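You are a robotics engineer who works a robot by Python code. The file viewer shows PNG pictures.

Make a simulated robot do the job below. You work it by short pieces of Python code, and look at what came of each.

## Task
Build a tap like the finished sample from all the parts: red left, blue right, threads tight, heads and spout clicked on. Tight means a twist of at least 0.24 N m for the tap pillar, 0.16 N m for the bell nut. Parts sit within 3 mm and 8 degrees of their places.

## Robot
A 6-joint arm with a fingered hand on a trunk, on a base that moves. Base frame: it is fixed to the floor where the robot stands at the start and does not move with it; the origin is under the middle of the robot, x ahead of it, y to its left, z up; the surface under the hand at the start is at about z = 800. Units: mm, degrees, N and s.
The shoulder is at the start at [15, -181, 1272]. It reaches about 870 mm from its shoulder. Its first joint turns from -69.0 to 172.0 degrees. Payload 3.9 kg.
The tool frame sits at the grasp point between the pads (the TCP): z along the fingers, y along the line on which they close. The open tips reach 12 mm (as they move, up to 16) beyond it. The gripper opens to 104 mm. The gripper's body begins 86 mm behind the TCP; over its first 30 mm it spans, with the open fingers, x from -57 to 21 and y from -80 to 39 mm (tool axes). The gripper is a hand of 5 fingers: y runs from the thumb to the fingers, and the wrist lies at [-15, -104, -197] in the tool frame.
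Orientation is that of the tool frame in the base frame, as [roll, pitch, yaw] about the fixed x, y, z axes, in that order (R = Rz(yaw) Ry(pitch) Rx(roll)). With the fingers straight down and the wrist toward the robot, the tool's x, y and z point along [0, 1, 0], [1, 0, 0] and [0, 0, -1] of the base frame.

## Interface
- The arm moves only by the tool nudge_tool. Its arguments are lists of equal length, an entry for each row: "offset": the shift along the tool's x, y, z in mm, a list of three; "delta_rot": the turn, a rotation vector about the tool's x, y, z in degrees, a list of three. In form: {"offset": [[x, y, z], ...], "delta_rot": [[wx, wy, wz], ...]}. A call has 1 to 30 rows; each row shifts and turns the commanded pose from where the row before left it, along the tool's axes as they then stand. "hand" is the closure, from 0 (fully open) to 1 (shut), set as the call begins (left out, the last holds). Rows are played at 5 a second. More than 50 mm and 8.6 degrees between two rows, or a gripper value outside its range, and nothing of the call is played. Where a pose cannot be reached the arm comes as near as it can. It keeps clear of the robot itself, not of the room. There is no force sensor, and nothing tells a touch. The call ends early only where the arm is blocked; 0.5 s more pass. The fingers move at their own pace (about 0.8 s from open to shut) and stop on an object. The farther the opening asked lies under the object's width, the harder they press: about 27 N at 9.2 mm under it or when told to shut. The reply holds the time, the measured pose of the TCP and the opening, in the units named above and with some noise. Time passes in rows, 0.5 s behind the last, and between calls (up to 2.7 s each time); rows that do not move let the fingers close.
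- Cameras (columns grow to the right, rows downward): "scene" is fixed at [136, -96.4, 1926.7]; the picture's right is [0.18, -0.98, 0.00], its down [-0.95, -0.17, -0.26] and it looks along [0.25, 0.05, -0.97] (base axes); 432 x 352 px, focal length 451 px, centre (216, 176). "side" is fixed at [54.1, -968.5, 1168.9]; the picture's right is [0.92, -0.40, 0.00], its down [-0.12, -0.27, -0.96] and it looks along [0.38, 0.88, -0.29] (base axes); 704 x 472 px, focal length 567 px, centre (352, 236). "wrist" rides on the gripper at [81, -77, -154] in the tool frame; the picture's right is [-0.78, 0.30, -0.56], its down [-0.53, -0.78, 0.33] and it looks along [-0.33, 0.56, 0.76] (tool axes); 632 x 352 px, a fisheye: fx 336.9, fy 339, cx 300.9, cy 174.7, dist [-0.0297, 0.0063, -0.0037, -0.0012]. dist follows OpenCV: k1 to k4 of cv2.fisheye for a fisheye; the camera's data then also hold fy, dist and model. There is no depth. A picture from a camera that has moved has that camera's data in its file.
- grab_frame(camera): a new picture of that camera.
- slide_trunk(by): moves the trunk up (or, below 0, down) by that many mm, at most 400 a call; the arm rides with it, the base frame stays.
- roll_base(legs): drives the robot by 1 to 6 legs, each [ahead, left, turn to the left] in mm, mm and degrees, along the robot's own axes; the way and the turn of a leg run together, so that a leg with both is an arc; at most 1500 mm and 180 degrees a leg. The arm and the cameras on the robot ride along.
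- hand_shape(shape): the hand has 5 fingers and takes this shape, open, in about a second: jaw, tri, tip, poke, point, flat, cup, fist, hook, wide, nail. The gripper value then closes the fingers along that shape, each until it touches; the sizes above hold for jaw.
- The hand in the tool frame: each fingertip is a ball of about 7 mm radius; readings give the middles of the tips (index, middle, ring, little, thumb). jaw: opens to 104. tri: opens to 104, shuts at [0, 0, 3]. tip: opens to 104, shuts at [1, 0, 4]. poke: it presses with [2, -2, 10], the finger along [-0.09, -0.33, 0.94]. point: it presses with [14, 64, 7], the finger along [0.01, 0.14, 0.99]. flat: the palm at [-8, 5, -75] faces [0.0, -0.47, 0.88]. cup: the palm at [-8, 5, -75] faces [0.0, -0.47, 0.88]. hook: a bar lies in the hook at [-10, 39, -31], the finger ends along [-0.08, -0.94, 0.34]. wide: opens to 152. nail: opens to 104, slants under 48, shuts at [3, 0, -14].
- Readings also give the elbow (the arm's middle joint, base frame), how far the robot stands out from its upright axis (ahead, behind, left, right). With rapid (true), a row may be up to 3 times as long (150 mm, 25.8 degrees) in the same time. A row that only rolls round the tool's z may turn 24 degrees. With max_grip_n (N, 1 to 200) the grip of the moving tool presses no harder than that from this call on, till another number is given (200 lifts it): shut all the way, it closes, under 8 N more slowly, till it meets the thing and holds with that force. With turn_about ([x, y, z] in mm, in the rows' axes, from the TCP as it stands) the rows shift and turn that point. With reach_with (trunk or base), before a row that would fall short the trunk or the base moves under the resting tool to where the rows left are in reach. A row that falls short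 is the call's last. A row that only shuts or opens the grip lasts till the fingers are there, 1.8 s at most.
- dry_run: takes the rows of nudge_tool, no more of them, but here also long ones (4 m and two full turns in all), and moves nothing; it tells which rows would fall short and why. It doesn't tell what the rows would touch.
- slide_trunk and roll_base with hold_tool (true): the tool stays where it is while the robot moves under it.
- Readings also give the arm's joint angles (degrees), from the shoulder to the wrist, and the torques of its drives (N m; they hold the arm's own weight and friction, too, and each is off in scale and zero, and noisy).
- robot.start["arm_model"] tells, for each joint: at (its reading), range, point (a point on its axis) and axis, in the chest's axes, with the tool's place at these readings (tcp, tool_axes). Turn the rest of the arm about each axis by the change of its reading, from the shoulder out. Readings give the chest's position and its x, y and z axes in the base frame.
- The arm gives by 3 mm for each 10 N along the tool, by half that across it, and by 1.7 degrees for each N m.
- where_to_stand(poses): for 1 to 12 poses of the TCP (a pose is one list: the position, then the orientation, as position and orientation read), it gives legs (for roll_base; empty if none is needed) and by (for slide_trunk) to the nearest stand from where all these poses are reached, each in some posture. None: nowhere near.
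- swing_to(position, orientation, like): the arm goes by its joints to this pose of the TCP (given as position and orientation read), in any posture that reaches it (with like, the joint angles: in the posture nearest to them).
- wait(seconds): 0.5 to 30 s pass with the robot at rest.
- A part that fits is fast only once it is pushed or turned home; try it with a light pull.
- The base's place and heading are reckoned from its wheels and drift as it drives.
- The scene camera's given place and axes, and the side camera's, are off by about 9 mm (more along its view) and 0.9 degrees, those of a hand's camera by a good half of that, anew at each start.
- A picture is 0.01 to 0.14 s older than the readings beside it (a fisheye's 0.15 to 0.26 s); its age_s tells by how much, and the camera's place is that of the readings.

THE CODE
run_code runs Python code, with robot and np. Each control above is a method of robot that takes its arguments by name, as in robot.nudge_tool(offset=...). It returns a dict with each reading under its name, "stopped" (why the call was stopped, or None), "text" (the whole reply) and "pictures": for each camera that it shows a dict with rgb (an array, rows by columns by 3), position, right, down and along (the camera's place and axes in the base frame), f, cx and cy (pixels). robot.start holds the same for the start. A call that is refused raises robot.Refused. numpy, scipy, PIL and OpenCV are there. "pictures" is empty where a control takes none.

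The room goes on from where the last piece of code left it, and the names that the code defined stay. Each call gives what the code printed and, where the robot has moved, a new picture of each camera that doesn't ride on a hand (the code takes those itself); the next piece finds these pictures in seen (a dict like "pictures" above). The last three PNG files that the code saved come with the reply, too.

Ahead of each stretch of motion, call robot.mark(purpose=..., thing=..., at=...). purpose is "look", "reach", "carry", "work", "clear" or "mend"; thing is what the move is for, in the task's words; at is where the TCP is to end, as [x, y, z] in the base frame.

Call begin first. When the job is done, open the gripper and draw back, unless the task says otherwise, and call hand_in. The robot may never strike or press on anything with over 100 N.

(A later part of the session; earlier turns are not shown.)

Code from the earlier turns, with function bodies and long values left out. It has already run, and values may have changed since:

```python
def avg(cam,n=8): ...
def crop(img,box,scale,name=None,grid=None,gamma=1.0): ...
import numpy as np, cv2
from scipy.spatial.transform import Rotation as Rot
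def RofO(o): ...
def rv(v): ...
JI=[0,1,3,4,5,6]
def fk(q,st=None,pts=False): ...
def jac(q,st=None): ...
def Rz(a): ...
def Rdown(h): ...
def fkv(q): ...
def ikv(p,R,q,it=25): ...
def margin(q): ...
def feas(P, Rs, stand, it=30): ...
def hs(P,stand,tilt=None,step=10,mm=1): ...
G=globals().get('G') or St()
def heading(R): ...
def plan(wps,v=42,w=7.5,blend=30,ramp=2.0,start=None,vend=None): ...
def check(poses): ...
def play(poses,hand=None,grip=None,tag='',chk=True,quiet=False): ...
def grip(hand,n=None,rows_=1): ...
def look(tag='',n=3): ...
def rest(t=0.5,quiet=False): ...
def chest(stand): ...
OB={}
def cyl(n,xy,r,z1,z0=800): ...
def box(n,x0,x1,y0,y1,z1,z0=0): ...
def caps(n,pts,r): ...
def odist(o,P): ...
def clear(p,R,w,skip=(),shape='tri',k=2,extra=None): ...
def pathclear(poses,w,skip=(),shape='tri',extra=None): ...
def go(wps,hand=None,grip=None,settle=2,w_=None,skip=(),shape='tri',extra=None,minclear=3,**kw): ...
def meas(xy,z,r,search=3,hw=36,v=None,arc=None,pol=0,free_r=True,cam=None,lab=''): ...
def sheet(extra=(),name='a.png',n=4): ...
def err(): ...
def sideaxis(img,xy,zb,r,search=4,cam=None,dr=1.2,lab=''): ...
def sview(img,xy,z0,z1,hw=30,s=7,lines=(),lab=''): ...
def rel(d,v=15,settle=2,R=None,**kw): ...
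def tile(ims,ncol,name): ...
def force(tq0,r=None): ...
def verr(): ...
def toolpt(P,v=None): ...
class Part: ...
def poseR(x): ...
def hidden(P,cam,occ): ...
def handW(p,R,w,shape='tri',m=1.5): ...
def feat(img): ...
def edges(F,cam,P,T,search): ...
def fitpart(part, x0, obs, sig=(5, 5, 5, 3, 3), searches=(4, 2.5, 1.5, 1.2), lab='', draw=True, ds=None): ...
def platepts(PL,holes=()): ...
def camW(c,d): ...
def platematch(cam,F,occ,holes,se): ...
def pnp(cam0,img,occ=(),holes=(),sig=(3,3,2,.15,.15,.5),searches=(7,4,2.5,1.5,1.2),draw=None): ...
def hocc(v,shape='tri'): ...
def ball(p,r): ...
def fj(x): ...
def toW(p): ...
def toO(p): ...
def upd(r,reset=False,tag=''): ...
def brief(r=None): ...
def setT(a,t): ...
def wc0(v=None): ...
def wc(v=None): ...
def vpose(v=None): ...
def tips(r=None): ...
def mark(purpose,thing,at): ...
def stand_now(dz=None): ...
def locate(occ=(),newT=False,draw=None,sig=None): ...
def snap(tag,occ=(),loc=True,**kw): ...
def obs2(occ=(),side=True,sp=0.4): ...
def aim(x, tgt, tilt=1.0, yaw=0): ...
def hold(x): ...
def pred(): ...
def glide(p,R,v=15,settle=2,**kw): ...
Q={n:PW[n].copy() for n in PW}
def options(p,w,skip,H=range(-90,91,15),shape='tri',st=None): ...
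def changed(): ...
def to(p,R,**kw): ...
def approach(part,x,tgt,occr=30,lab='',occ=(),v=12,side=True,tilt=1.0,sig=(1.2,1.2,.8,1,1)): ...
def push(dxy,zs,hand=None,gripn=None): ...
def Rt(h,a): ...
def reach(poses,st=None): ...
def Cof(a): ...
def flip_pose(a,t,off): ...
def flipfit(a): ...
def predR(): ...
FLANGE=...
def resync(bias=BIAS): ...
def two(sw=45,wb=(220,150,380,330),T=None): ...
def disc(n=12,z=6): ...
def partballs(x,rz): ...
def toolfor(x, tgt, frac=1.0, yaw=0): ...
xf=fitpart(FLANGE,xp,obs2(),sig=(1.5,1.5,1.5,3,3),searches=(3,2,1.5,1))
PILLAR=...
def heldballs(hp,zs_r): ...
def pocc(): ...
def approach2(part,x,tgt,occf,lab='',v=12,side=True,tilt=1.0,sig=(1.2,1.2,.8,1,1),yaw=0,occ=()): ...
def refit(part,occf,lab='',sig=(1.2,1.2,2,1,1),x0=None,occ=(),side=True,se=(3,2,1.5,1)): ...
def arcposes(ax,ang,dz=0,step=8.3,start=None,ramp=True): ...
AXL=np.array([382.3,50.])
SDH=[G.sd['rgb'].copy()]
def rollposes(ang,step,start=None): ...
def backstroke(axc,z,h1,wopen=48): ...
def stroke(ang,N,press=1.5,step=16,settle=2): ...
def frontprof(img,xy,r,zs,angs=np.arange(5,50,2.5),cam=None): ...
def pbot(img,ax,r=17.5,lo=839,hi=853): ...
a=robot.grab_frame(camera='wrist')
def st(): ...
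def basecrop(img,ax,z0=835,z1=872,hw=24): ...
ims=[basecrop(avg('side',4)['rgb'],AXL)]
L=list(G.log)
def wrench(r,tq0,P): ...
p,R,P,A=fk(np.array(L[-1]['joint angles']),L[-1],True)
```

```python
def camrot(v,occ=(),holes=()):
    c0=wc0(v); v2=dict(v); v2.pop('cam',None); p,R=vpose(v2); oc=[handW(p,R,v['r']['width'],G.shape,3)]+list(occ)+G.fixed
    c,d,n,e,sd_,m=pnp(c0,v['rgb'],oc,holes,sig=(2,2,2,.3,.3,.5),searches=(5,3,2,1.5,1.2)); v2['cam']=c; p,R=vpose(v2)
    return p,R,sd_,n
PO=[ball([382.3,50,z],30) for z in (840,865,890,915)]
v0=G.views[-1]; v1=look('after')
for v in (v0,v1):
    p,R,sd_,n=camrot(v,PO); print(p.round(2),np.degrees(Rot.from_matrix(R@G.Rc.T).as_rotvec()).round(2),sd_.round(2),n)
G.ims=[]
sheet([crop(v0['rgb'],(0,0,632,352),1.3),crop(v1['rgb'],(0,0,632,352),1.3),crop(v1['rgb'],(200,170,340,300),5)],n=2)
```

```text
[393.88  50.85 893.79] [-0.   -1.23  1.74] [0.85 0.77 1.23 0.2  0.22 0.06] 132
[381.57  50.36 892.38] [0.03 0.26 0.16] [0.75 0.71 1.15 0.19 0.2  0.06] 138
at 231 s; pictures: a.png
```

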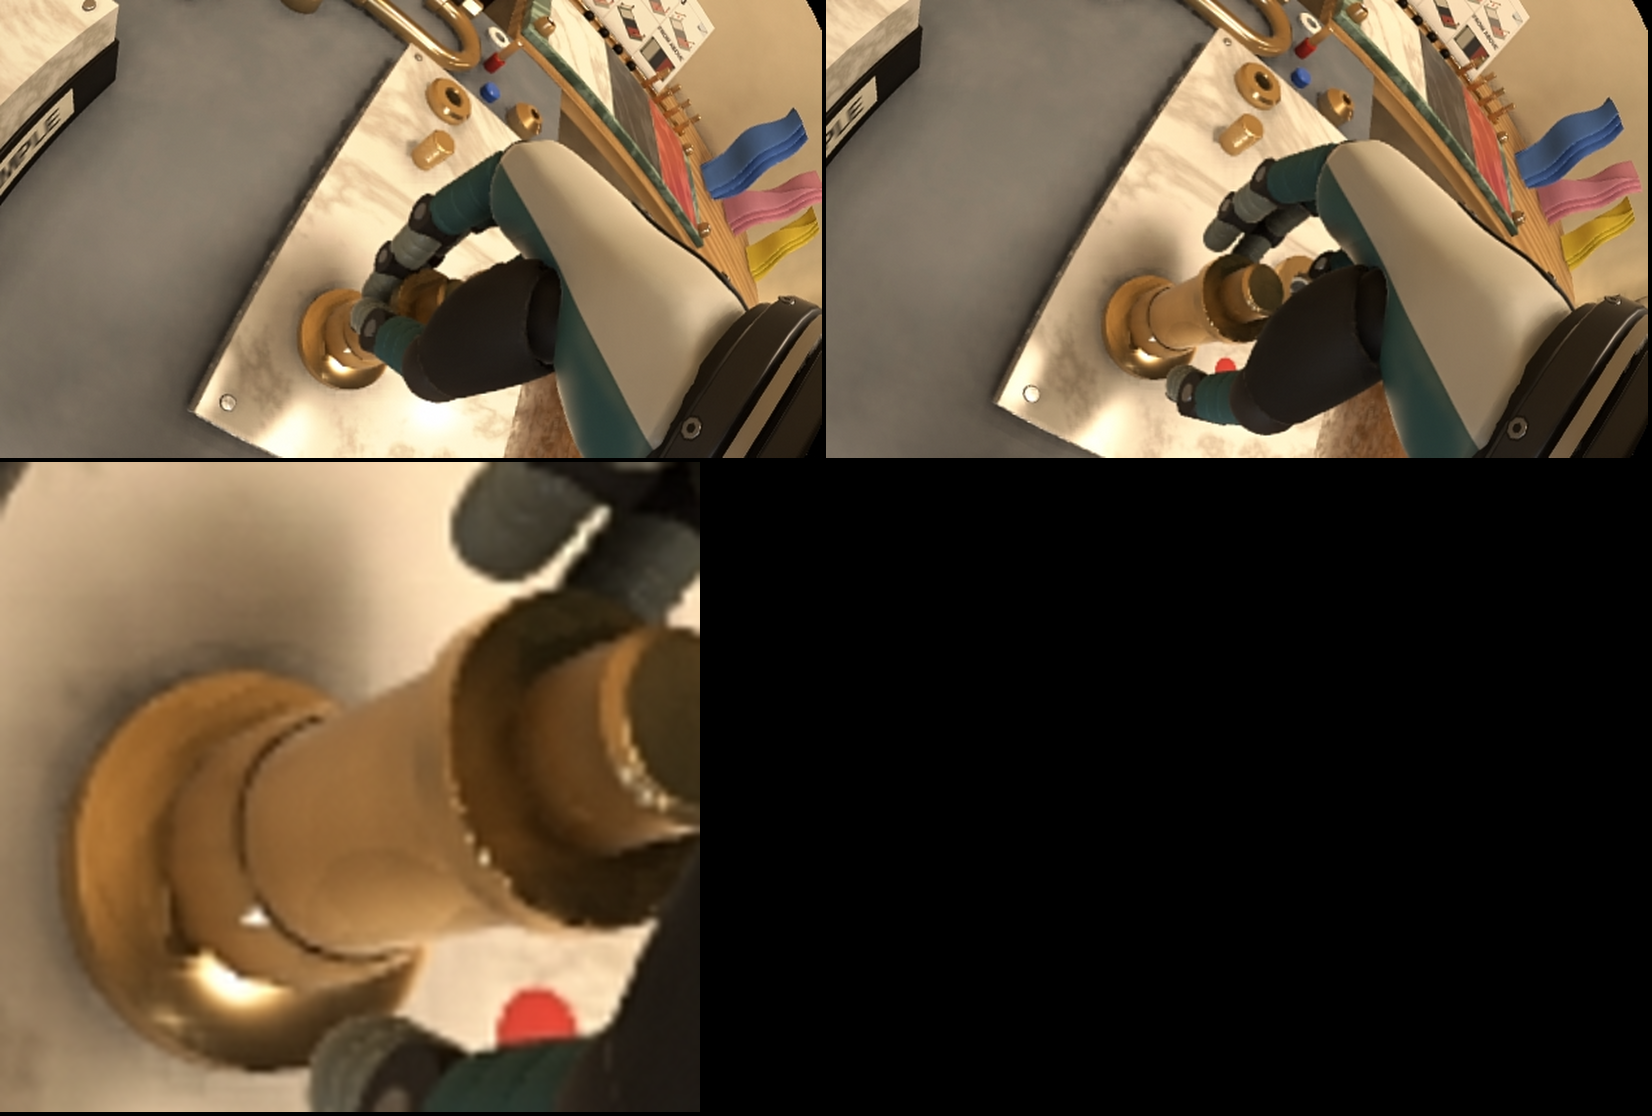

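```python
AXC=np.array([380.9,49.9]); ax0=AXC.copy()
Rj=Rdown(45); pj=np.r_[AXC,894]+Rj@[3,0,0]
P=rollposes(126,23)+[(pj,Rj)]; play(P,quiet=True)
r=robot.hand_shape(shape='jaw'); upd(r); G.shape='jaw'
grip(1.0,27); print(G.r['fingertips'])
def tstep(ang,ax,base=None,P=[382.3,50,890]):
    Pp=arcposes(ax,ang,ramp=False); play(Pp+[Pp[-1]]*2,quiet=True,chk=False)
    r=G.r; ft=np.array(r['fingertips'])
    print('h %.0f lag %s dp %s'%(heading(G.Rc),np.degrees(Rot.from_matrix(G.R@G.Rc.T).as_rotvec()).round(2),(G.Rc.T@(G.p-G.pc)).round(1)),'tq',np.array(r['joint torques'])[JI],'tips',ft[[0,1,2,4],:2].round(1).tolist())
ims=[basecrop(avg('side',4)['rgb'],AXL)]; print(G.r['joint torques'])
for k in range(3):
    tstep(-6,AXC); ims.append(basecrop(avg('side',4)['rgb'],AXL))
look('j'); sheet(ims+[crop(G.v['rgb'],(200,130,400,340),2)],n=5)
```

```text
t 237.2 p [377.3  53.4 895.6] h 45.2 z-ax [0.001, 0.004, -1.0] w 21.0 | p-cmd [-1.5  1.4  1.6] rot [ 0.21 -0.07  0.25] | 
[[6.7, 16.8, 4.4], [-11.2, 18.9, 4.0], [-27.1, 13.3, 0.1], [-42.2, 13.4, -12.1], [0.7, -17.5, 2.8]]
[9.21, 8.67, 0.02, 7.83, -0.8, 1.03, 0.13]
h 39 lag [ 0.42 -0.04  0.85] dp [ 2.6  0.1 -2.1] tq [10.02  9.05  7.48 -1.77  1.03  0.03] tips [[7.1, 15.2], [-12.1, 20.2], [-27.0, 11.2], [-1.0, -17.0]]
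h 33 lag [ 0.47 -0.17  1.05] dp [ 2.2 -0.1 -1.4] tq [ 9.62  9.44  7.04 -1.88  1.3   0.14] tips [[6.8, 15.0], [-10.8, 20.0], [-27.0, 11.2], [-3.0, -17.6]]
h 27 lag [ 0.54 -0.39  1.15] dp [ 7.3  5.4 -1. ] tq [ 7.55 13.09  4.76 -4.26 -0.51 -0.28] tips [[3.5, 7.6], [-10.7, 14.8], [-27.4, 7.7], [12.7, 4.5]]
at 240 s; pictures: scene, side, a.png
```

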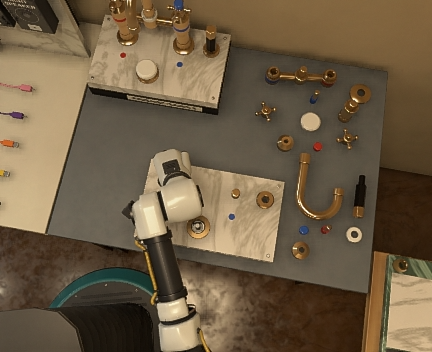

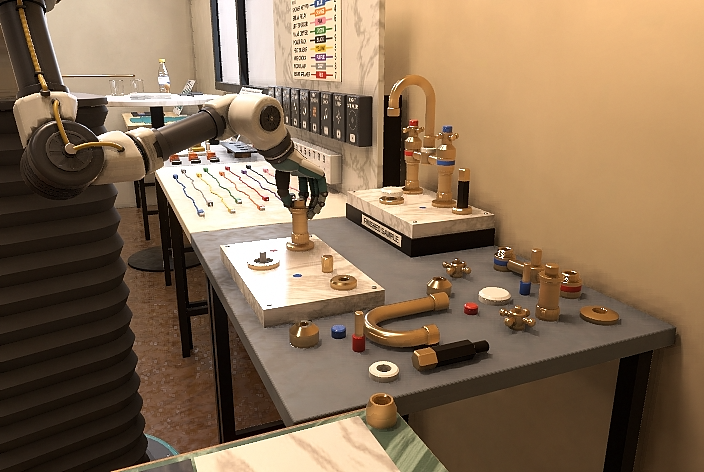

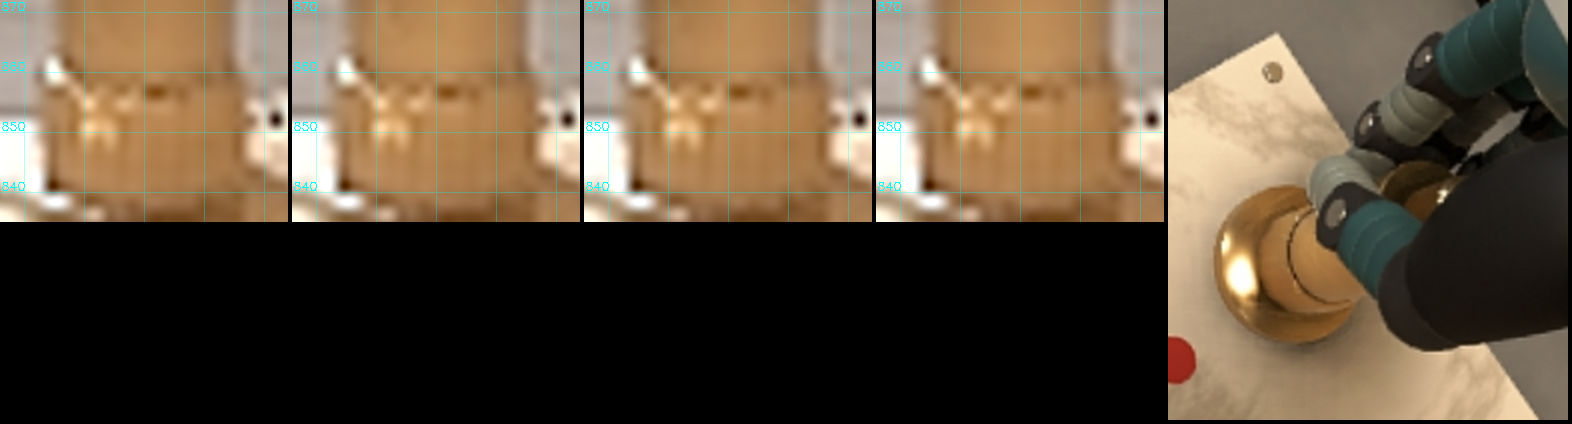

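```python
L=list(G.log); grip(1-56/104); Z=[G.r]
for i in range(3): rest(0.5,True); Z.append(G.r)
for z in Z: print(np.array(z['joint torques'])[JI],np.degrees(Rot.from_matrix(Rz(G.Ta)@RofO(z['orientation'])@G.Rc.T).as_rotvec()).round(2),toW(z['position']).round(1),z['joint angles'])
for r in L[-5:]: print(np.array(r['joint torques'])[JI],r['joint angles'],r['width'])
tq0=np.mean([z['joint torques'] for z in Z],0)
for r in L[-4:]:
    F,M,J=wrench(r,tq0,[382.3,50,890]); print((G.Rc.T@F).round(1),M.round(2))
p,R,J=jac(np.array(G.r['joint angles']),G.r); Ji=np.linalg.inv(np.r_[J[:3]/1000,J[3:]].T); print('Mz row',Ji[5].round(2))
```

```text
t 241.9 p [381.3  55.3 894. ] h 27.5 z-ax [0.0, 0.0, -1.0] w 55.9 | p-cmd [ 1.7  2.7 -0. ] rot [ 0.   -0.    0.55] | 
[ 9.    6.44  7.56 -0.87  0.62  0.1 ] [ 0.   -0.    0.55] [381.3  55.3 894. ] [-5.9, 25.1, 0.0, 113.1, 27.0, -68.0, -2.1]
[ 8.48  6.09  7.97 -0.86  0.75  0.14] [-0.05  0.09  0.55] [381.3  55.2 893.9] [-5.9, 25.1, 0.0, 113.1, 27.0, -68.0, -2.1]
[ 8.58  6.58  7.78 -0.82  0.72  0.15] [-0.05  0.09  0.55] [381.3  55.2 893.9] [-5.9, 25.1, 0.0, 113.1, 27.0, -68.0, -2.1]
[ 8.79  6.87  7.97 -0.82  0.72  0.15] [-0.05  0.09  0.55] [381.3  55.2 893.9] [-5.9, 25.1, 0.0, 113.1, 27.0, -68.0, -2.1]
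[ 8.92  7.66  7.52 -0.72  0.74  0.13] [-4.6, 32.0, 0.0, 111.0, 44.5, -67.8, -19.3] 103.2
[ 9.21  8.67  7.83 -0.8   1.03  0.13] [-4.7, 32.0, 0.0, 111.0, 44.5, -67.8, -19.3] 21.0
[10.02  9.05  7.48 -1.77  1.03  0.03] [-5.7, 30.6, 0.0, 112.1, 39.9, -67.0, -13.6] 17.6
[ 9.62  9.44  7.04 -1.88  1.3   0.14] [-6.2, 28.2, 0.0, 112.8, 34.1, -67.0, -7.9] 17.1
[ 7.55 13.09  4.76 -4.26 -0.51 -0.28] [-6.3, 25.0, 0.0, 113.2, 27.5, -67.1, -2.4] 13.2
[-7.8 -5.7 -3.8] [ 2.16 -0.19  0.75]
[-7.2 -1.  -2.5] [0.79 0.12 0.31]
[-9.7 -2.8 -1.3] [ 1.53 -0.33  0.34]
[-15.4  -6.8  -1.5] [ 0.21  0.22 -0.11]
Mz row [ 0.04  0.43 -0.08  1.    0.09 -0.91]
at 243 s; pictures: scene, side
```

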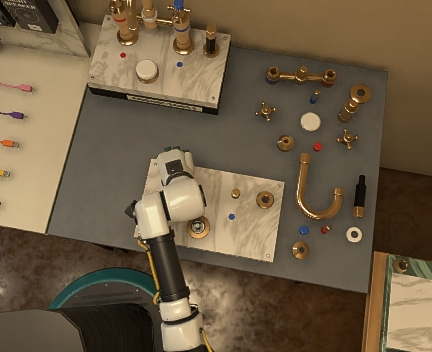

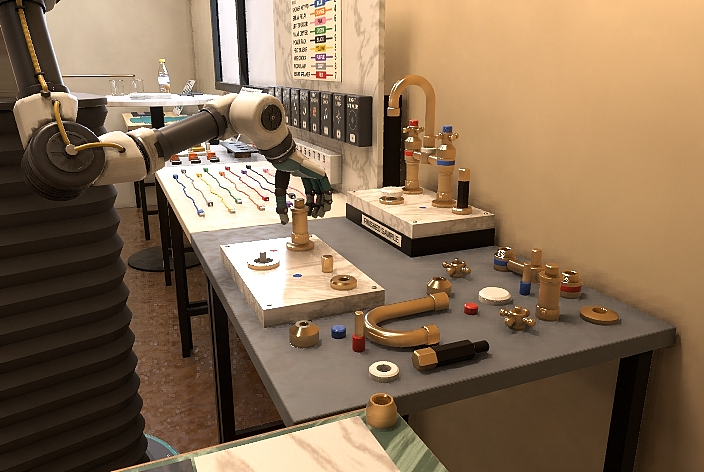

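```python
for r in G.log:
    if 106<r['time_s']<125: print(r['time_s'],toW(r['position']).round(1),r['width'],r['tag'],np.array(r['fingertips'])[[0,4]].tolist())
cyl('pil1',AXL,17.5,926); OB.pop('studL',None)
s=changed()
print({k:np.round(v,1).tolist() for k,v in Q.items()})
```

```text
106.8 [ 304.1 -174.5  828.2] 54.9  [[0.2, 32.5, -8.8], [-0.1, -35.2, -9.9]]
108.7 [ 304.8 -175.8  841.5] 40.1  [[1.4, 25.4, -13.9], [1.3, -27.5, -14.2]]
110.1 [ 305.3 -177.2  862.3] 37.7  [[1.4, 25.4, -13.9], [1.3, -27.5, -14.2]]
111.0 [ 305.  -177.8  862. ] 90.7  [[0.1, 57.8, 1.8], [0.8, -58.9, 1.3]]
113.6 [ 304.2 -177.1  844.1] 63.8  [[0.1, 37.9, 4.0], [-0.1, -38.6, 3.2]]
114.5 [ 306.4 -174.9  842. ] 64.0  [[0.1, 37.9, 4.0], [0.0, -40.1, 2.5]]
115.2 [ 306.2 -175.1  841.7] 63.3  [[0.1, 37.9, 4.0], [0.0, -40.1, 2.5]]
116.0 [ 306.7 -174.8  842.3] 50.3 grip [[-0.5, 30.8, 3.5], [0.2, -34.6, 3.3]]
117.3 [ 305.1 -176.6  841.8] 47.4  [[0.0, 28.9, 4.9], [1.2, -35.3, 3.3]]
118.6 [ 305.2 -176.2  850.6] 47.5  [[0.0, 28.9, 4.9], [0.6, -35.5, 3.6]]
122.3 [385.8  50.7 890.4] 47.5  [[0.0, 28.9, 4.9], [0.6, -35.5, 3.6]]
124.0 [384.3  49.5 873.2] 28.4  [[-0.3, 19.0, 3.2], [0.6, -22.1, 1.8]]
{'cNL': [236.8, 124.6, 830.8], 'cFL': [436.9, 126.3, 830.2], 'cFR': [437.2, -215.6, 829.8], 'cNR': [236.7, -215.8, 829.3], 'dotR': [327.1, 50.1, 830.3], 'dotB': [327.1, -100.1, 830.7], 'holeW': [287.0, -25.0, 829.9], 'holeS': [382.0, -173.1, 830.0], 'sNL': [250.0, 112.0, 830.3], 'sFL': [423.7, 111.8, 830.7], 'sFR': [424.0, -202.1, 831.0], 'sNR': [249.7, -201.6, 829.8], 'studL': [382.3, 50.0, 858.0], 'studR': [382.3, -100.0, 858.0], 'capB': [329.7, -282.0, 812.1], 'capR': [552.6, -289.3, 811.7], 'plug': [617.5, -261.7, 812.1], 'pil1': [605.6, -65.0, 884.7], 'pil2': [653.1, -349.1, 884.8], 'waste': [518.0, -36.3, 830.3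], 'holder': [527.3, -136.3, 831.5], 'bell1': [545.7, -204.3, 828.3], 'bell2': [278.5, -279.8, 827.7], 'ring': [341.4, -406.1, 810.4], 'flN': [466.3, -311.8, 812.0], 'flF': [723.8, -384.4, 811.8], 'cartB': [681.8, -261.4, 854.8], 'brB': [728.6, -143.0, 840.5], 'brR': [747.8, -292.7, 839.4], 'brC': [738.2, -218.3, 859.2], 'head1': [620.4, -141.0, 833.6], 'head2': [584.0, -359.9, 832.4], 'stem': [517.6, 31.0, 843.5], 'S_sNR': [610.3, -2.5, 871.0], 'S_cNR': [597.3, -15.6, 869.7], 'S_sFR': [784.2, -2.1, 870.6], 'S_sNL': [610.5, 311.4, 871.5], 'S_dotB': [687.6, 99.9, 870.6], 'cartR': [338.5, -332.0, 855.0]}
at 243 s; pictures: c.png
```

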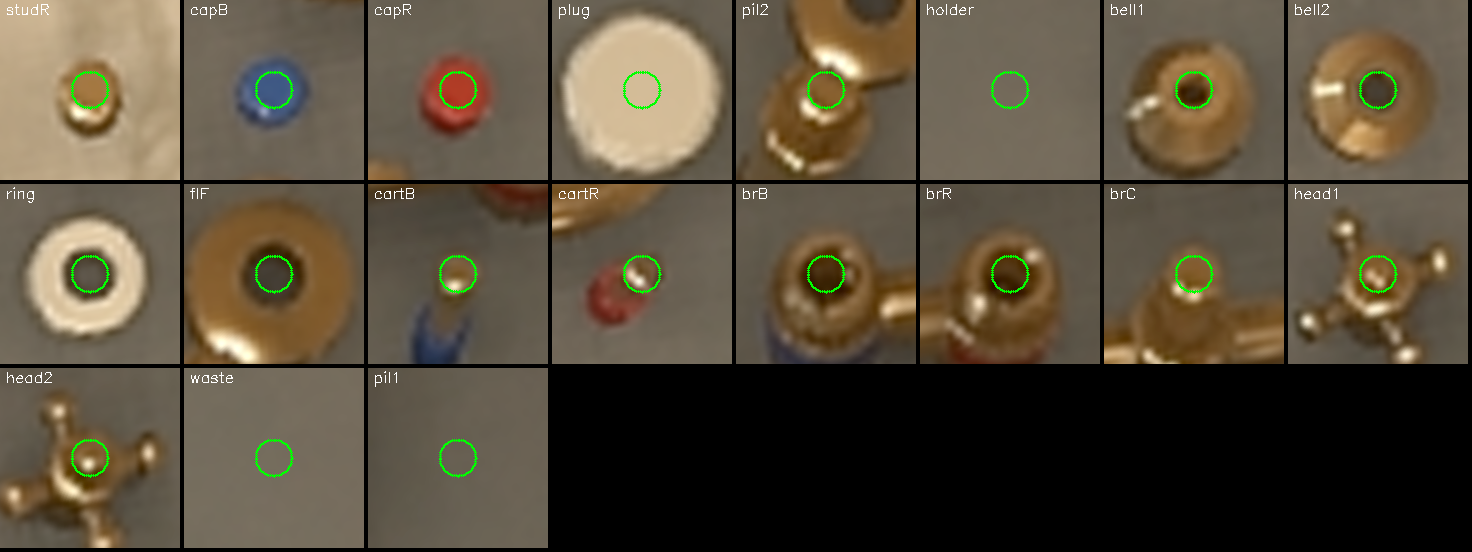

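```python
import time
H=np.arange(-130,131,10)
print('flF',[(int(h),)+clear((723.8,-384.4,811),Rdown(h),64,('flF','table'),'tip',1)[0] for h in range(-110,60,10)])
print('pil2',[(int(h),)+clear((653,-349,851),Rdown(h),54,('pil2','table','flF'),'tri',1)[0] for h in range(-110,60,10)])
def rng(P,stand,mm=3,H=H):
    Rs=np.array([Rdown(h) for h in H]); m,q=feas(np.tile(np.array(P,float),(len(H),1)),Rs,stand,30); ok=m>mm
    best=(0,0,0); i=0
    while i<len(H):
        if ok[i]:
            j=i
            while j+1<len(H) and ok[j+1]: j+=1
            if j-i+1>best[0]: best=(j-i+1,int(H[i]),int(H[j]))
            i=j
        i+=1
    return best[1:] if best[0] else None
t=time.time()
for stand in [(0,150,15),(0,100,15),(0,100,0),(0,50,15),(0,50,30),(0,0,30),(0,100,30),(0,130,30)]:
    for dz in (-60,-140):
        s_=stand+(dz,); print(s_,'flF',rng((723.8,-384.4,811),s_),'pil2',rng((653,-349,851),s_),'br',rng((738,-218,850),s_),'sR',rng((382,-100,895),s_))
    s_=stand+(75,); print('    top: sR',rng((382,-100,895),s_),'sR965',rng((382,-100,965),s_),'sL965',rng((382,50,965),s_))
print(time.time()-t)
```

```text
flF [(-110, -48.4, 'wall'), (-100, -38.1, 'wall'), (-90, -24.8, 'wall'), (-80, -8.9, 'wall'), (-70, 9.1, 'wall'), (-60, 20.8, 'pil2'), (-50, 15.4, 'pil2'), (-40, 10.4, 'pil2'), (-30, 7.8, 'pil2'), (-20, 8.3, 'pil2'), (-10, 11.8, 'pil2'), (0, 16.9, 'pil2'), (10, 19.7, 'wall'), (20, 22.4, 'wall'), (30, 25.0, 'wall'), (40, 21.8, 'wall'), (50, 20.0, 'wall')]
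pil2 [(-110, 21.2, 'head2'), (-100, 26.7, 'head2'), (-90, 32.5, 'head2'), (-80, 38.2, 'head2'), (-70, 38.8, 'head2'), (-60, 33.2, 'head2'), (-50, 27.6, 'head2'), (-40, 22.2, 'head2'), (-30, 17.3, 'head2'), (-20, 13.2, 'head2'), (-10, 10.4, 'head2'), (0, 8.8, 'head2'), (10, 8.4, 'head2'), (20, 9.0, 'head2'), (30, 10.8, 'head2'), (40, 14.0, 'head2'), (50, 18.2, 'head2')]
(0, 150, 15, -60) flF None pil2 (-80, 20) br (-40, 10) sR (-40, -40)
(0, 150, 15, -140) flF None pil2 (-90, 30) br (-60, 20) sR None
    top: sR (-90, 130) sR965 (-70, 0) sL965 (40, 100)
(0, 100, 15, -60) flF None pil2 (-90, 30) br (-50, 20) sR (110, 130)
(0, 100, 15, -140) flF (-40, -20) pil2 (-100, 40) br (-60, 30) sR (130, 130)
    top: sR (-10, 120) sR965 (-10, 40) sL965 (70, 90)
(0, 100, 0, -60) flF None pil2 (-60, 10) br None sR (20, 80)
(0, 100, 0, -140) flF None pil2 (-70, 20) br (-20, 0) sR (60, 80)
    top: sR (20, 90) sR965 (20, 80) sL965 None
(0, 50, 15, -60) flF None pil2 (-90, 50) br (-50, 30) sR (80, 120)
(0, 50, 15, -140) flF (-50, 10) pil2 (-110, 60) br (-60, 40) sR (100, 120)
    top: sR (20, 120) sR965 (20, 110) sL965 None
(0, 50, 30, -60) flF (-60, 10) pil2 (-120, -50) br (-80, 50) sR None
(0, 50, 30, -140) flF (-80, 30) pil2 (-90, -70) br (-90, 60) sR None
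    top: sR (-10, 50) sR965 (-20, -20) sL965 (60, 120)
(0, 0, 30, -60) flF (-70, 30) pil2 (-120, -30) br (-80, 60) sR None
(0, 0, 30, -140) flF (-90, 40) pil2 (-70, -60) br (-90, 70) sR None
    top: sR (20, 130) sR965 (120, 130) sL965 (80, 100)
(0, 100, 30, -60) flF (-50, -10) pil2 (-110, -60) br (-80, 40) sR None
(0, 100, 30, -140) flF (-70, 10) pil2 (-120, -80) br (-90, 50) sR None
    top: sR (-70, 10) sR965 (-50, -30) sL965 (70, 130)
(0, 130, 30, -60) flF None pil2 (-100, -60) br (-70, 40) sR None
(0, 130, 30, -140) flF (-60, -10) pil2 (-110, -80) br (-90, 50) sR None
    top: sR (-70, -10) sR965 (-50, -40) sL965 (100, 130)
4.978029489517212
at 243 s; pictures: none, as the robot has not moved
```

```python
H1=np.arange(-70,91,10); H2=np.arange(-130,151,10); AS=(-15,0,15,30,45)
okc={(h,a):clear((723.8,-384.4,811),Rt(h,a),64,('flF','table'),'tip',1)[0][0] for h in H1 for a in AS}
for a in AS: print(a,[int(h) for h in H1 if okc[h,a]>5])
C1=[(h,a) for h in H1 for a in AS if okc[h,a]>5]; C2=[(h,a) for h in H2 for a in AS]
R1=np.array([Rt(*c) for c in C1]); R2=np.array([Rt(*c) for c in C2])
res=[]; t=time.time()
for x in (0,-40):
  for y in (200,150,100,50,0):
    for th in (10,25,40):
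      for dz in (-30,-90,-150):
        s_=(x,y,th,dz)
        m1,_=feas(np.tile([723.8,-384.4,811.],(len(C1),1)),R1,s_,25)
        if m1.max()<3: continue
        m2,_=feas(np.tile([382.3,-100,868.],(len(C2),1)),R2,s_,25)
        b=[(abs(c1[0]-c2[0]),-min(u,v),c1,c2[0]) for c1,u in zip(C1,m1) if u>3 for c2,v in zip(C2,m2) if v>3 and c2[1]==c1[1]]
        if b: b.sort(key=lambda e:max(e[0],60)+2*max(e[1],-12)+abs(e[2][1])*0.3); res.append((s_,b[0]))
print(time.time()-t)
for s_,b in res: print(s_,'dh',b[0],'m',round(-b[1]),'pick',tuple(map(int,b[2])),'place',int(b[3]))
```

```text
-15 [-70, -40, -30, -20, -10, 0, 10, 20, 30, 40]
0 [-70, -60, -50, -40, -30, -20, -10, 0, 10, 20, 30, 40, 50, 60, 70, 80, 90]
15 [-50, -40, -30, -20, -10, 20, 30, 40, 50, 60, 70, 80, 90]
30 [-40, -30, -20]
45 []
10.1801016330719
(0, 100, 10, -150) dh 120 m 9 pick (-40, -15) place 80
(0, 100, 25, -90) dh 150 m 5 pick (-20, -15) place 130
(0, 100, 40, -30) dh 10 m 6 pick (-20, 30) place -10
(0, 50, 10, -90) dh 70 m 5 pick (-30, -15) place 40
(0, 50, 10, -150) dh 70 m 3 pick (-20, -15) place 50
(0, 50, 25, -30) dh 120 m 8 pick (-20, -15) place 100
(0, 50, 25, -90) dh 130 m 14 pick (-10, -15) place 120
(0, 50, 25, -150) dh 130 m 5 pick (20, 0) place 150
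(0, 50, 40, -30) dh 20 m 4 pick (-40, 15) place -20
(0, 0, 10, -90) dh 60 m 4 pick (0, 0) place 60
(0, 0, 10, -150) dh 60 m 6 pick (0, -15) place 60
(0, 0, 25, -30) dh 60 m 4 pick (10, 0) place 70
(0, 0, 25, -90) dh 90 m 10 pick (30, 0) place 120
(0, 0, 25, -150) dh 90 m 9 pick (40, 0) place 130
(0, 0, 40, -30) dh 140 m 5 pick (0, -15) place 140
(-40, 100, 25, -150) dh 170 m 3 pick (-40, -15) place 130
(-40, 50, 25, -90) dh 130 m 4 pick (-30, -15) place 100
(-40, 50, 25, -150) dh 130 m 5 pick (-20, -15) place 110
(-40, 50, 40, -30) dh 10 m 6 pick (-10, 15) place -20
(-40, 0, 10, -150) dh 60 m 4 pick (-30, -15) place 30
(-40, 0, 25, -90) dh 100 m 7 pick (0, 0) place 100
(-40, 0, 25, -150) dh 110 m 12 pick (10, 0) place 120
(-40, 0, 40, -30) dh 20 m 8 pick (-50, 0) place -30
(-40, 0, 40, -90) dh 150 m 6 pick (0, -15) place 150
at 243 s; pictures: none, as the robot has not moved
```

```python
C1=[(h,a) for h in H1 for a in (0,15) if okc[h,a]>5]; C2=[(h,a) for h in H2 for a in (0,15)]
R1=np.array([Rt(*c) for c in C1]); R2=np.array([Rt(*c) for c in C2])
t=time.time()
for x in (-40,-70,-100):
  for y in (40,0,-40,-80):
    for th in (15,25,35):
      sr=rng((382,-100,895),(x,y,th,75)); 
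      if sr is None or sr[1]-sr[0]<120: continue
      out=[]
      for dz in (0,-50,-100,-150):
        s_=(x,y,th,dz)
        m1,_=feas(np.tile([723.8,-384.4,811.],(len(C1),1)),R1,s_,25)
        if m1.max()<3: continue
        m2,_=feas(np.tile([382.3,-100,868.],(len(C2),1)),R2,s_,25)
        b=[(int(abs(c1[0]-c2[0])),-round(min(u,v)),tuple(map(int,c1)),int(c2[0]),dz) for c1,u in zip(C1,m1) if u>3 for c2,v in zip(C2,m2) if v>3 and c2[1]==c1[1]]
        out+=b
      out.sort(key=lambda e:max(e[0],60)+2*max(e[1],-12)+abs(e[2][1])*0.3)
      print((x,y,th),'sR',sr,'965',rng((382,-100,965),(x,y,th,75)),'L965',rng((382,50,965),(x,y,th,75)),out[:1])
print(time.time()-t)
```

```text
(-40, 40, 25) sR (-10, 130) 965 (-10, 40) L965 (60, 100) [(10, -3, (-30, 0), -20, -100)]
(-40, 0, 25) sR (10, 130) 965 (10, 130) L965 (80, 100) [(110, -12, (0, 0), 110, -100)]
(-40, 0, 35) sR (-10, 130) 965 (-20, 20) L965 (60, 120) [(30, -6, (-50, 0), -20, -50)]
(-40, -40, 35) sR (10, 130) 965 (10, 50) L965 (70, 110) [(50, -8, (-30, 0), 20, 0)]
(-70, 40, 25) sR (-30, 130) 965 (-40, 130) L965 (50, 110) []
(-70, 0, 25) sR (0, 130) 965 (0, 120) L965 (70, 100) [(110, -4, (20, 15), 130, -150)]
(-70, 0, 35) sR (-70, 130) 965 (-50, 20) L965 (40, 120) [(10, -6, (-10, 15), 0, -100)]
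(-70, -40, 35) sR (-10, 130) 965 (-10, 60) L965 (60, 120) [(30, -5, (-40, 0), -10, -100)]
(-100, 40, 25) sR (-80, 130) 965 (-60, 120) L965 (40, 110) []
(-100, 40, 35) sR (-70, 50) 965 (-50, 0) L965 (10, 130) []
(-100, 0, 25) sR (-10, 120) 965 (-20, 120) L965 (60, 100) []
(-100, 0, 35) sR (-70, 130) 965 (-50, 30) L965 (30, 120) []
(-100, -40, 35) sR (-70, 130) 965 (-50, 130) L965 (50, 120) [(140, -6, (-10, 0), 130, -150)]
(-100, -80, 35) sR (0, 130) 965 (0, 130) L965 (60, 120) [(10, -8, (20, 15), 30, -100)]
8.5405433177948
at 243 s; pictures: none, as the robot has not moved
```

```python
t=time.time()
for st_ in [(-60,0,36),(-60,-15,38),(-70,-20,38),(-70,-20,42),(-55,10,38),(-80,-30,40)]:
    out=[]
    for dz in (-40,-70,-100,-130):
        s_=st_+(dz,)
        m1,_=feas(np.tile([723.8,-384.4,811.],(len(C1),1)),R1,s_,25)
        m2,_=feas(np.tile([382.3,-100,868.],(len(C2),1)),R2,s_,25)
        out+=[(int(abs(c1[0]-c2[0])),-round(min(u,v)),tuple(map(int,c1)),int(c2[0]),dz) for c1,u in zip(C1,m1) if u>2 for c2,v in zip(C2,m2) if v>2 and c2[1]==c1[1]]
    out.sort(key=lambda e:max(e[0],60)+2*max(e[1],-12)+abs(e[2][1])*0.5)
    print(st_,'sR',rng((382,-100,895),st_+(75,),2),out[:3])
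    print('     pil2',[rng((653,-349,851),st_+(dz,)) for dz in (75,0,-70)],'br',[rng((738,-218,850),st_+(dz,)) for dz in (75,0,-70)],'place',[hs((382,-25,965),st_+(dz,)) for dz in (75,0)])
print(time.time()-t)
```

```text
(-60, 0, 36) sR (-70, 130) [(10, -5, (-40, 0), -30, -70), (20, -5, (-40, 0), -20, -70), (0, -5, (-30, 0), -30, -70)]
     pil2 [(-60, 20), (-90, 40), (-100, -40)] br [None, (-30, 20), (-50, 40)] place [[(10, 140)], [(10, 10), (110, 140)]]
(-60, -15, 38) sR (-70, 130) [(0, -9, (-20, 0), -20, -40), (10, -8, (-20, 0), -30, -40), (20, -8, (-10, 0), -30, -40)]
     pil2 [(-70, 30), (-90, 50), (-100, -40)] br [None, (-40, 20), (-60, 40)] place [[(10, 140)], [(10, 10), (110, 140)]]
(-70, -20, 38) sR (-70, 130) [(10, -7, (-30, 0), -20, -70), (0, -7, (-20, 0), -20, -70), (10, -7, (-10, 0), -20, -70)]
     pil2 [(-60, 20), (-80, 40), (-100, -40)] br [None, (-30, 20), (-50, 40)] place [[(10, 140)], [(0, 20), (110, 140)]]
(-70, -20, 42) sR (-60, 50) [(10, -7, (-20, 0), -30, -40), (0, -7, (-20, 0), -20, -40), (20, -7, (-10, 0), -30, -40)]
     pil2 [(-70, 30), (-90, -20), (-100, -60)] br [None, (-40, 20), (-60, 40)] place [[(-10, 70), (100, 150)], [(-20, 10), (130, 150)]]
(-55, 10, 38) sR (-70, 50) [(20, -5, (-20, 0), -40, -40), (10, -5, (-20, 0), -30, -40), (0, -5, (-20, 0), -20, -40)]
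     pil2 [(-70, 20), (-90, 0), (-100, -50)] br [None, (-40, 20), (-60, 40)] place [[(0, 60), (100, 150)], [(0, 0), (130, 150)]]
(-80, -30, 40) sR (-70, 130) [(10, -7, (-30, 0), -20, -70), (0, -7, (-20, 0), -20, -70), (10, -7, (-10, 0), -20, -70)]
     pil2 [(-60, 20), (-80, 40), (-100, -40)] br [None, (-20, 10), (-50, 30)] place [[(0, 140)], [(0, 30), (50, 50), (110, 140)]]
7.053647041320801
at 243 s; pictures: none, as the robot has not moved
```

```python
def leg_to(tgt):
    x,y,h,_=stand_now(); d=Rz(-h)[:2,:2]@(np.array(tgt[:2])-[x,y]); th=np.radians(tgt[2]-h)
    s,c=(np.sin(th)/th,(1-np.cos(th))/th) if abs(th)>1e-4 else (1,0)
    v=np.linalg.solve([[s,-c],[c,s]],d); return [round(float(v[0]),1),round(float(v[1]),1),round(float(tgt[2]-h),2)]
mark('clear','left tap pillar',[320,50,980])
go([(G.pc+[0,0,62],G.Rc),(np.array([320,50,980.]),Rdown(-30))],skip=('pil1',),settle=0)
lg=leg_to((-60,-15,38)); print(lg)
mark('reach','second flange',[723.8,-384.4,811])
r=robot.roll_base(legs=[lg]); upd(r,True); brief(); print(stand_now())
rest(0.5,True); G.pc=G.p.copy()
G.fixed0=list(G.fixed); print(len(G.fixed))
G.fixed=G.fixed+[ball([382.3,50,z],r_) for z,r_ in ((838,31),(860,22),(885,22),(910,22))]
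snap('reloc',newT=True,draw='a.png')
```

```text
clear [(43.5, 'fl1'), (55.0, 'plate'), (71.2, 'waste')] 11
Traceback (most recent call last):
  File "code118", line 6, in <module>
    go([(G.pc+[0,0,62],G.Rc),(np.array([320,50,980.]),Rdown(-30))],skip=('pil1',),settle=0)
    ~~^^^^^^^^^^^^^^^^^^^^^^^^^^^^^^^^^^^^^^^^^^^^^^^^^^^^^^^^^^^^^^^^^^^^^^^^^^^^^^^^^^^^^
  File "code39", line 7, in go
    if t: raise RuntimeError('dry run: '+t)
          ^^^^^^^^^^^^^^^^^^^^^^^^^^^^^^^^^
RuntimeError: dry run: row 10 (row 10: the arm would meet the robot's body; short by 4.0 mm and 3.0 degrees; the last pose is in reach with the trunk moved by -50.0 mm; with reach_with the robot looks for a place from which the rows are in reach)
at 243 s; pictures: scene, side
```

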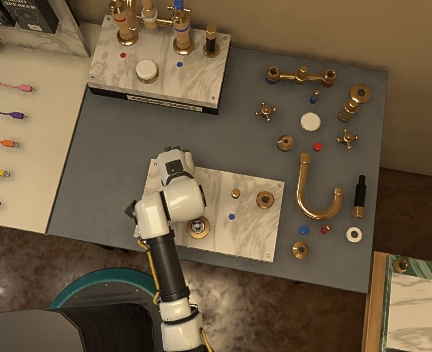

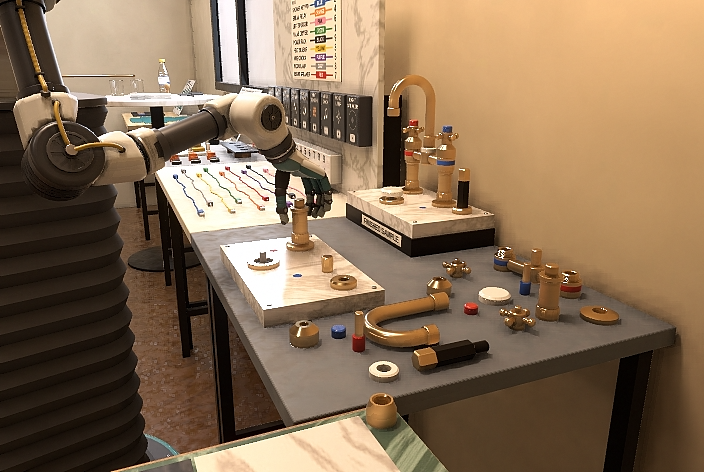

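```python
wps=[(G.pc+[0,0,62],G.Rc),(np.array([325,-5,972.]),Rdown(-15))]; print(check(plan(wps)))
mark('clear','left tap pillar',wps[-1][0])
go(wps,skip=('pil1',),settle=0)
lg=leg_to((-60,-15,38)); print(lg)
mark('reach','second flange',[723.8,-384.4,811])
r=robot.roll_base(legs=[lg]); upd(r,True); brief(); print(stand_now())
G.fixed0=list(G.fixed); print(len(G.fixed))
G.fixed=G.fixed+[ball([382.3,50,z],r_) for z,r_ in ((838,31),(860,22),(885,22),(910,22))]
snap('reloc',newT=True,draw='a.png')
```

```text
None
clear [(43.5, 'fl1'), (55.0, 'plate'), (71.1, 'waste')] 9
t 245.7 p [324.9  -4.6 972.9] h -14.6 z-ax [-0.0, 0.006, -1.0] w 55.9 | p-cmd [-0.1  0.4  0.9] rot [0.32 0.02 0.35] | 
[-77.3, -250.0, 22.25]
t 248.7 p [430.  -78.2 972.3] h 7.7 z-ax [-0.004, 0.006, -1.0] w 55.9 | p-cmd [0. 0. 0.] rot [0. 0. 0.] | 
(np.float64(-60.69353878203953), np.float64(-15.29669702685452), 37.75, 75.6701030927836)
3
locate d [ 0.31  8.42 -0.26  0.01 -0.01  0.47] n 116 e 0.10 sd [0.79 0.7  0.5 ]
T 0.92 [ 1.6  2.  -0.6]
tool W [430.49 -69.02 972.49] -cmd [-0.4  0.1  0.2]
at 249 s; pictures: scene, side, a.png
```

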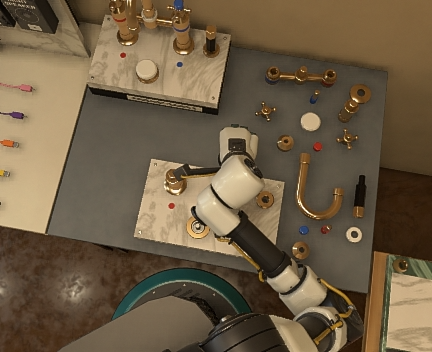

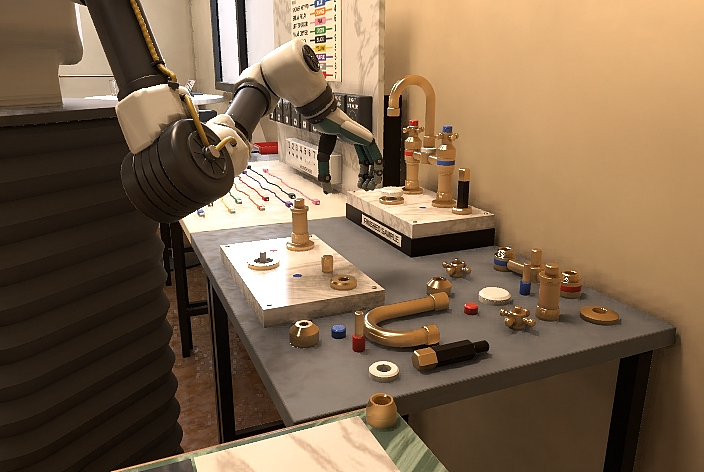

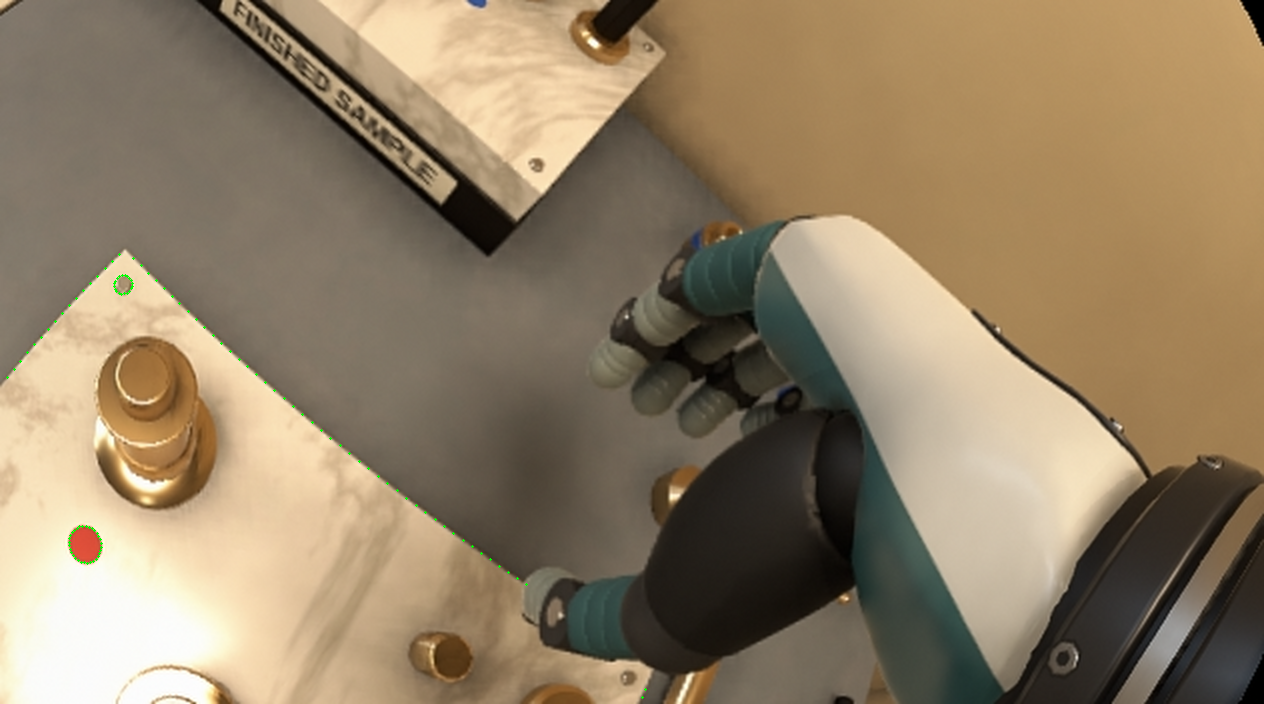

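```python
print(stand_now())
def elbow(q,st):
    c,Cm=chest(st); p,R,P,A,_,_=fkv(np.atleast_2d(q)); return (c+P[:,2]@Cm.T).round(0),(c+P[:,4]@Cm.T).round(0)
for dz in (75,-40,-60,-80):
    st_=stand_now(dz); print(dz,hs((723.8,-384.4,811+max(0,dz+60)+30*(dz>0)),st_,step=5),hs((382.3,-100,872),st_,step=5),hs((382.3,-100,841),st_,step=5),hs((382.3,-100,905),st_,step=5))
for h in (-10,-15,-20,-25,-30):
    ps=[((723.8,-384.4,811),Rdown(h)),((723.8,-384.4,905),Rdown(h)),((382.3,-100,905),Rdown(h)),((382.3,-100,872),Rdown(h)),((382.3,-100,841),Rdown(h))]
    m,q=reach(ps,stand_now(-55)); print(h,m,q[[0,3]].round(0).tolist(),elbow(q,stand_now(-55))[0].tolist(),clear(*ps[0],64,('flF','table'),'tip',1),clear(*ps[4],64,('studR','plate'),'tip',1))
```

```text
(np.float64(-60.326216634119426), np.float64(-10.221487509802817), np.float64(38.22215060726791), 75.6701030927836)
75 [(-50, 5)] [(-75, 160)] [(-85, 160)] [(-70, 60), (105, 160)]
-40 [(-45, 0)] [(-45, 5), (145, 165)] [(-55, 20), (135, 165)] [(-30, -15), (150, 165)]
-60 [(-45, 5)] [(-40, -10), (150, 165)] [(-50, 15), (140, 165)] [(-20, -20), (155, 165)]
-80 [(-55, 10)] [(-30, -20), (155, 165)] [(-45, -5), (145, 165)] [(160, 170)]
-10 [ 12.   8. -20.   2.   7.] [[27.0, 55.0, 0.0, 40.0, 41.0, -46.0, 13.0], [-17.0, 19.0, 0.0, 142.0, -13.0, -100.0, 53.0]] [[321.0, -293.0, 1058.0], [305.0, -347.0, 1099.0], [106.0, -272.0, 913.0], [78.0, -274.0, 912.0], [57.0, -273.0, 912.0]] [(11.8, 'pil2')] [(25.8, 'holder')]
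-15 [13.  9.  0.  4.  8.] [[26.0, 54.0, 0.0, 41.0, 36.0, -47.0, 21.0], [-14.0, 15.0, 0.0, 140.0, -18.0, -103.0, 53.0]] [[319.0, -291.0, 1054.0], [306.0, -343.0, 1094.0], [100.0, -241.0, 901.0], [73.0, -248.0, 902.0], [53.0, -251.0, 904.0]] [(9.7, 'pil2')] [(25.6, 'holder')]
-20 [14. 11.  2.  6. 10.] [[26.0, 53.0, 0.0, 42.0, 31.0, -48.0, 28.0], [-12.0, 11.0, 0.0, 138.0, -22.0, -105.0, 53.0]] [[319.0, -287.0, 1051.0], [307.0, -337.0, 1088.0], [97.0, -216.0, 895.0], [71.0, -226.0, 896.0], [52.0, -232.0, 898.0]] [(8.3, 'pil2')] [(25.6, 'holder')]
-25 [13. 12.  1.  7. 10.] [[27.0, 52.0, 0.0, 41.0, 26.0, -50.0, 35.0], [-10.0, 9.0, 0.0, 137.0, -26.0, -107.0, 54.0]] [[321.0, -281.0, 1048.0], [310.0, -330.0, 1083.0], [96.0, -196.0, 891.0], [71.0, -207.0, 892.0], [52.0, -215.0, 894.0]] [(7.6, 'pil2')] [(25.5, 'holder')]
-30 [ 12.  14. -20.   6.   9.] [[29.0, 51.0, 0.0, 40.0, 21.0, -52.0, 41.0], [-8.0, 7.0, 0.0, 135.0, -30.0, -109.0, 56.0]] [[324.0, -273.0, 1047.0], [314.0, -321.0, 1078.0], [97.0, -179.0, 889.0], [72.0, -192.0, 889.0], [53.0, -201.0, 891.0]] [(7.8, 'pil2')] [(24.9, 'holder')]
at 249 s; pictures: none, as the robot has not moved
```

```python
Rg=Rdown(-20)@rv([-1,0,0]); pF=np.array([723.8,-384.4,811])+Rg@[0,1,0]
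print([clear(pF+[0,0,z],Rg,64,('flF','table'),'tip',1) for z in (0,20,40,60,80)])
r=robot.hand_shape(shape='tip'); upd(r); G.shape='tip'
go([(pF+[0,0,168]-[2,-1,0],Rg)],hand=0.39,shape='tip',settle=0)
r=robot.slide_trunk(by=-105); upd(r,True); brief(); print(stand_now())
rest(0.5,True)
snap('flF',loc=False); G.ims=[]
xf=fitpart(FLANGE,[723.8,-384.4,800,0,0],obs2([(PILLAR,np.array([653.1,-349.1,800,0,0]))]),sig=(5,5,1,.3,.3),lab='flF'); print(toolpt(xf[:3]).round(1))
xp2=fitpart(PILLAR,[653.1,-349.1,800,0,0],obs2(),sig=(5,5,1,.3,.3),lab='pil2')
sheet([crop(G.v['rgb'],(0,0,632,352),1)],n=3)
```

```text
[[(8.8, 'pil2')], [(8.8, 'pil2')], [(8.9, 'pil2')], [(9.0, 'pil2')], [(14.3, 'pil2')]]
clear [(23.4, 'wall'), (81.1, 'pil2'), (104.0, 'studR')] 13
Traceback (most recent call last):
  File "code121", line 4, in <module>
    go([(pF+[0,0,168]-[2,-1,0],Rg)],hand=0.39,shape='tip',settle=0)
    ~~^^^^^^^^^^^^^^^^^^^^^^^^^^^^^^^^^^^^^^^^^^^^^^^^^^^^^^^^^^^^^
  File "code39", line 7, in go
    if t: raise RuntimeError('dry run: '+t)
          ^^^^^^^^^^^^^^^^^^^^^^^^^^^^^^^^^
RuntimeError: dry run: row 4, 5, 6, 7, 8 (row 4: the arm can't take that pose from this posture; short by 36.0 mm and 2.0 degrees; another posture of the arm reaches the last pose; with reach_with the robot looks for a place from which the rows are in reach)
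at 251 s; pictures: scene, side
```

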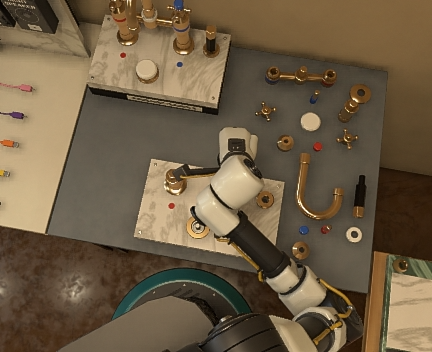

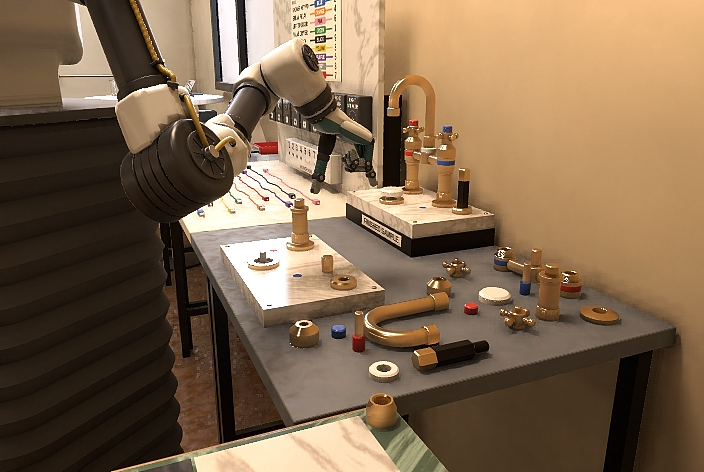

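```python
def track(poses,st=None,q0=None):
    st=st or stand_now(); c,Cm=chest(st); q=np.array([q0 if q0 is not None else G.r['joint angles']],float); out=[]
    for p,R in poses:
        q,e=ikv(((np.array(p)-c)@Cm)[None],(Cm.T@R)[None],q,30); out.append(np.r_[q[0][JI],e[0],margin(q)[0]])
    return np.array(out)
np.set_printoptions(linewidth=150,suppress=True)
P=plan([(pF+[0,0,168],Rg)]); print(G.r['joint angles']); print(track(P).round(0))
st_=stand_now(-30); q0=reach([(pF,Rg)],st_)[1][0]
P=plan([(pF+[0,0,100],Rg),(np.array([440,-148,911.]),Rg),(np.array([382.3,-100,873]),Rg)],v=49,start=(pF,Rg)); print(np.c_[[p for p,R in P],track(P,st_,q0)].round(0))
```

```text
[-15.7, 29.4, 0.0, 132.3, 2.5, -86.4, 46.6]
[[-15.  31. 131.   4. -85.  48.   0.  13.]
 [-19.  42. 129.   9. -81.  57.   0.  15.]
 [-25.  58. 125.  16. -72.  72.   0.  17.]
 [-37.  79. 121.  19. -58.  93.   7.  -4.]
 [-38.  84. 116.  23. -54.  95.  20.  -9.]
 [-38.  86. 110.  28. -49.  94.  26. -11.]
 [-38.  87. 104.  32. -45.  91.  24. -12.]
 [-36.  86.  97.  35. -42.  87.  13. -11.]
 [-40.  90.  89.  39. -36.  89.   0. -15.]
 [-53. 101.  80.  44. -24.  99.   0. -26.]
 [-64. 108.  69.  54. -14. 101.   0. -33.]
 [-66. 114.  62.  74.  -8.  90.  60. -39.]
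 [-66. 115.  59.  86.  -8.  81.  82. -40.]]
[[ 725. -385.  822.   28.   52.   37.   29.  -45.   27.    0.    9.]
 [ 725. -385.  856.   23.   56.   47.   32.  -51.   32.    0.   19.]
 [ 721. -382.  900.   16.   62.   58.   36.  -56.   38.    0.   13.]
 [ 689. -355.  911.   -9.   75.   77.   44.  -53.   60.    0.    0.]
 [ 654. -326.  911.  -14.   75.   88.   41.  -58.   70.   31.    0.]
 [ 619. -297.  911.  -15.   72.   99.   36.  -67.   76.   56.    3.]
 [ 585. -268.  911.  -16.   70.  108.   31.  -75.   82.   59.    5.]
 [ 550. -239.  911.  -19.   68.  117.   27.  -82.   88.   54.    7.]
 [ 515. -210.  911.  -23.   67.  125.   22.  -87.   93.   43.    8.]
 [ 480. -182.  911.  -23.   61.  131.   16.  -94.   93.   31.   13.]
 [ 446. -153.  909.  -26.   59.  137.   12.  -96.   95.    7.    7.]
 [ 413. -126.  893.  -17.   29.  137.   -8. -103.   69.    0.    7.]
 [ 390. -106.  878.  -15.   14.  136.  -21. -100.   57.    0.    8.]
 [ 382. -100.  873.  -15.    9.  135.  -25.  -98.   54.    0.    9.]]
at 251 s; pictures: none, as the robot has not moved
```

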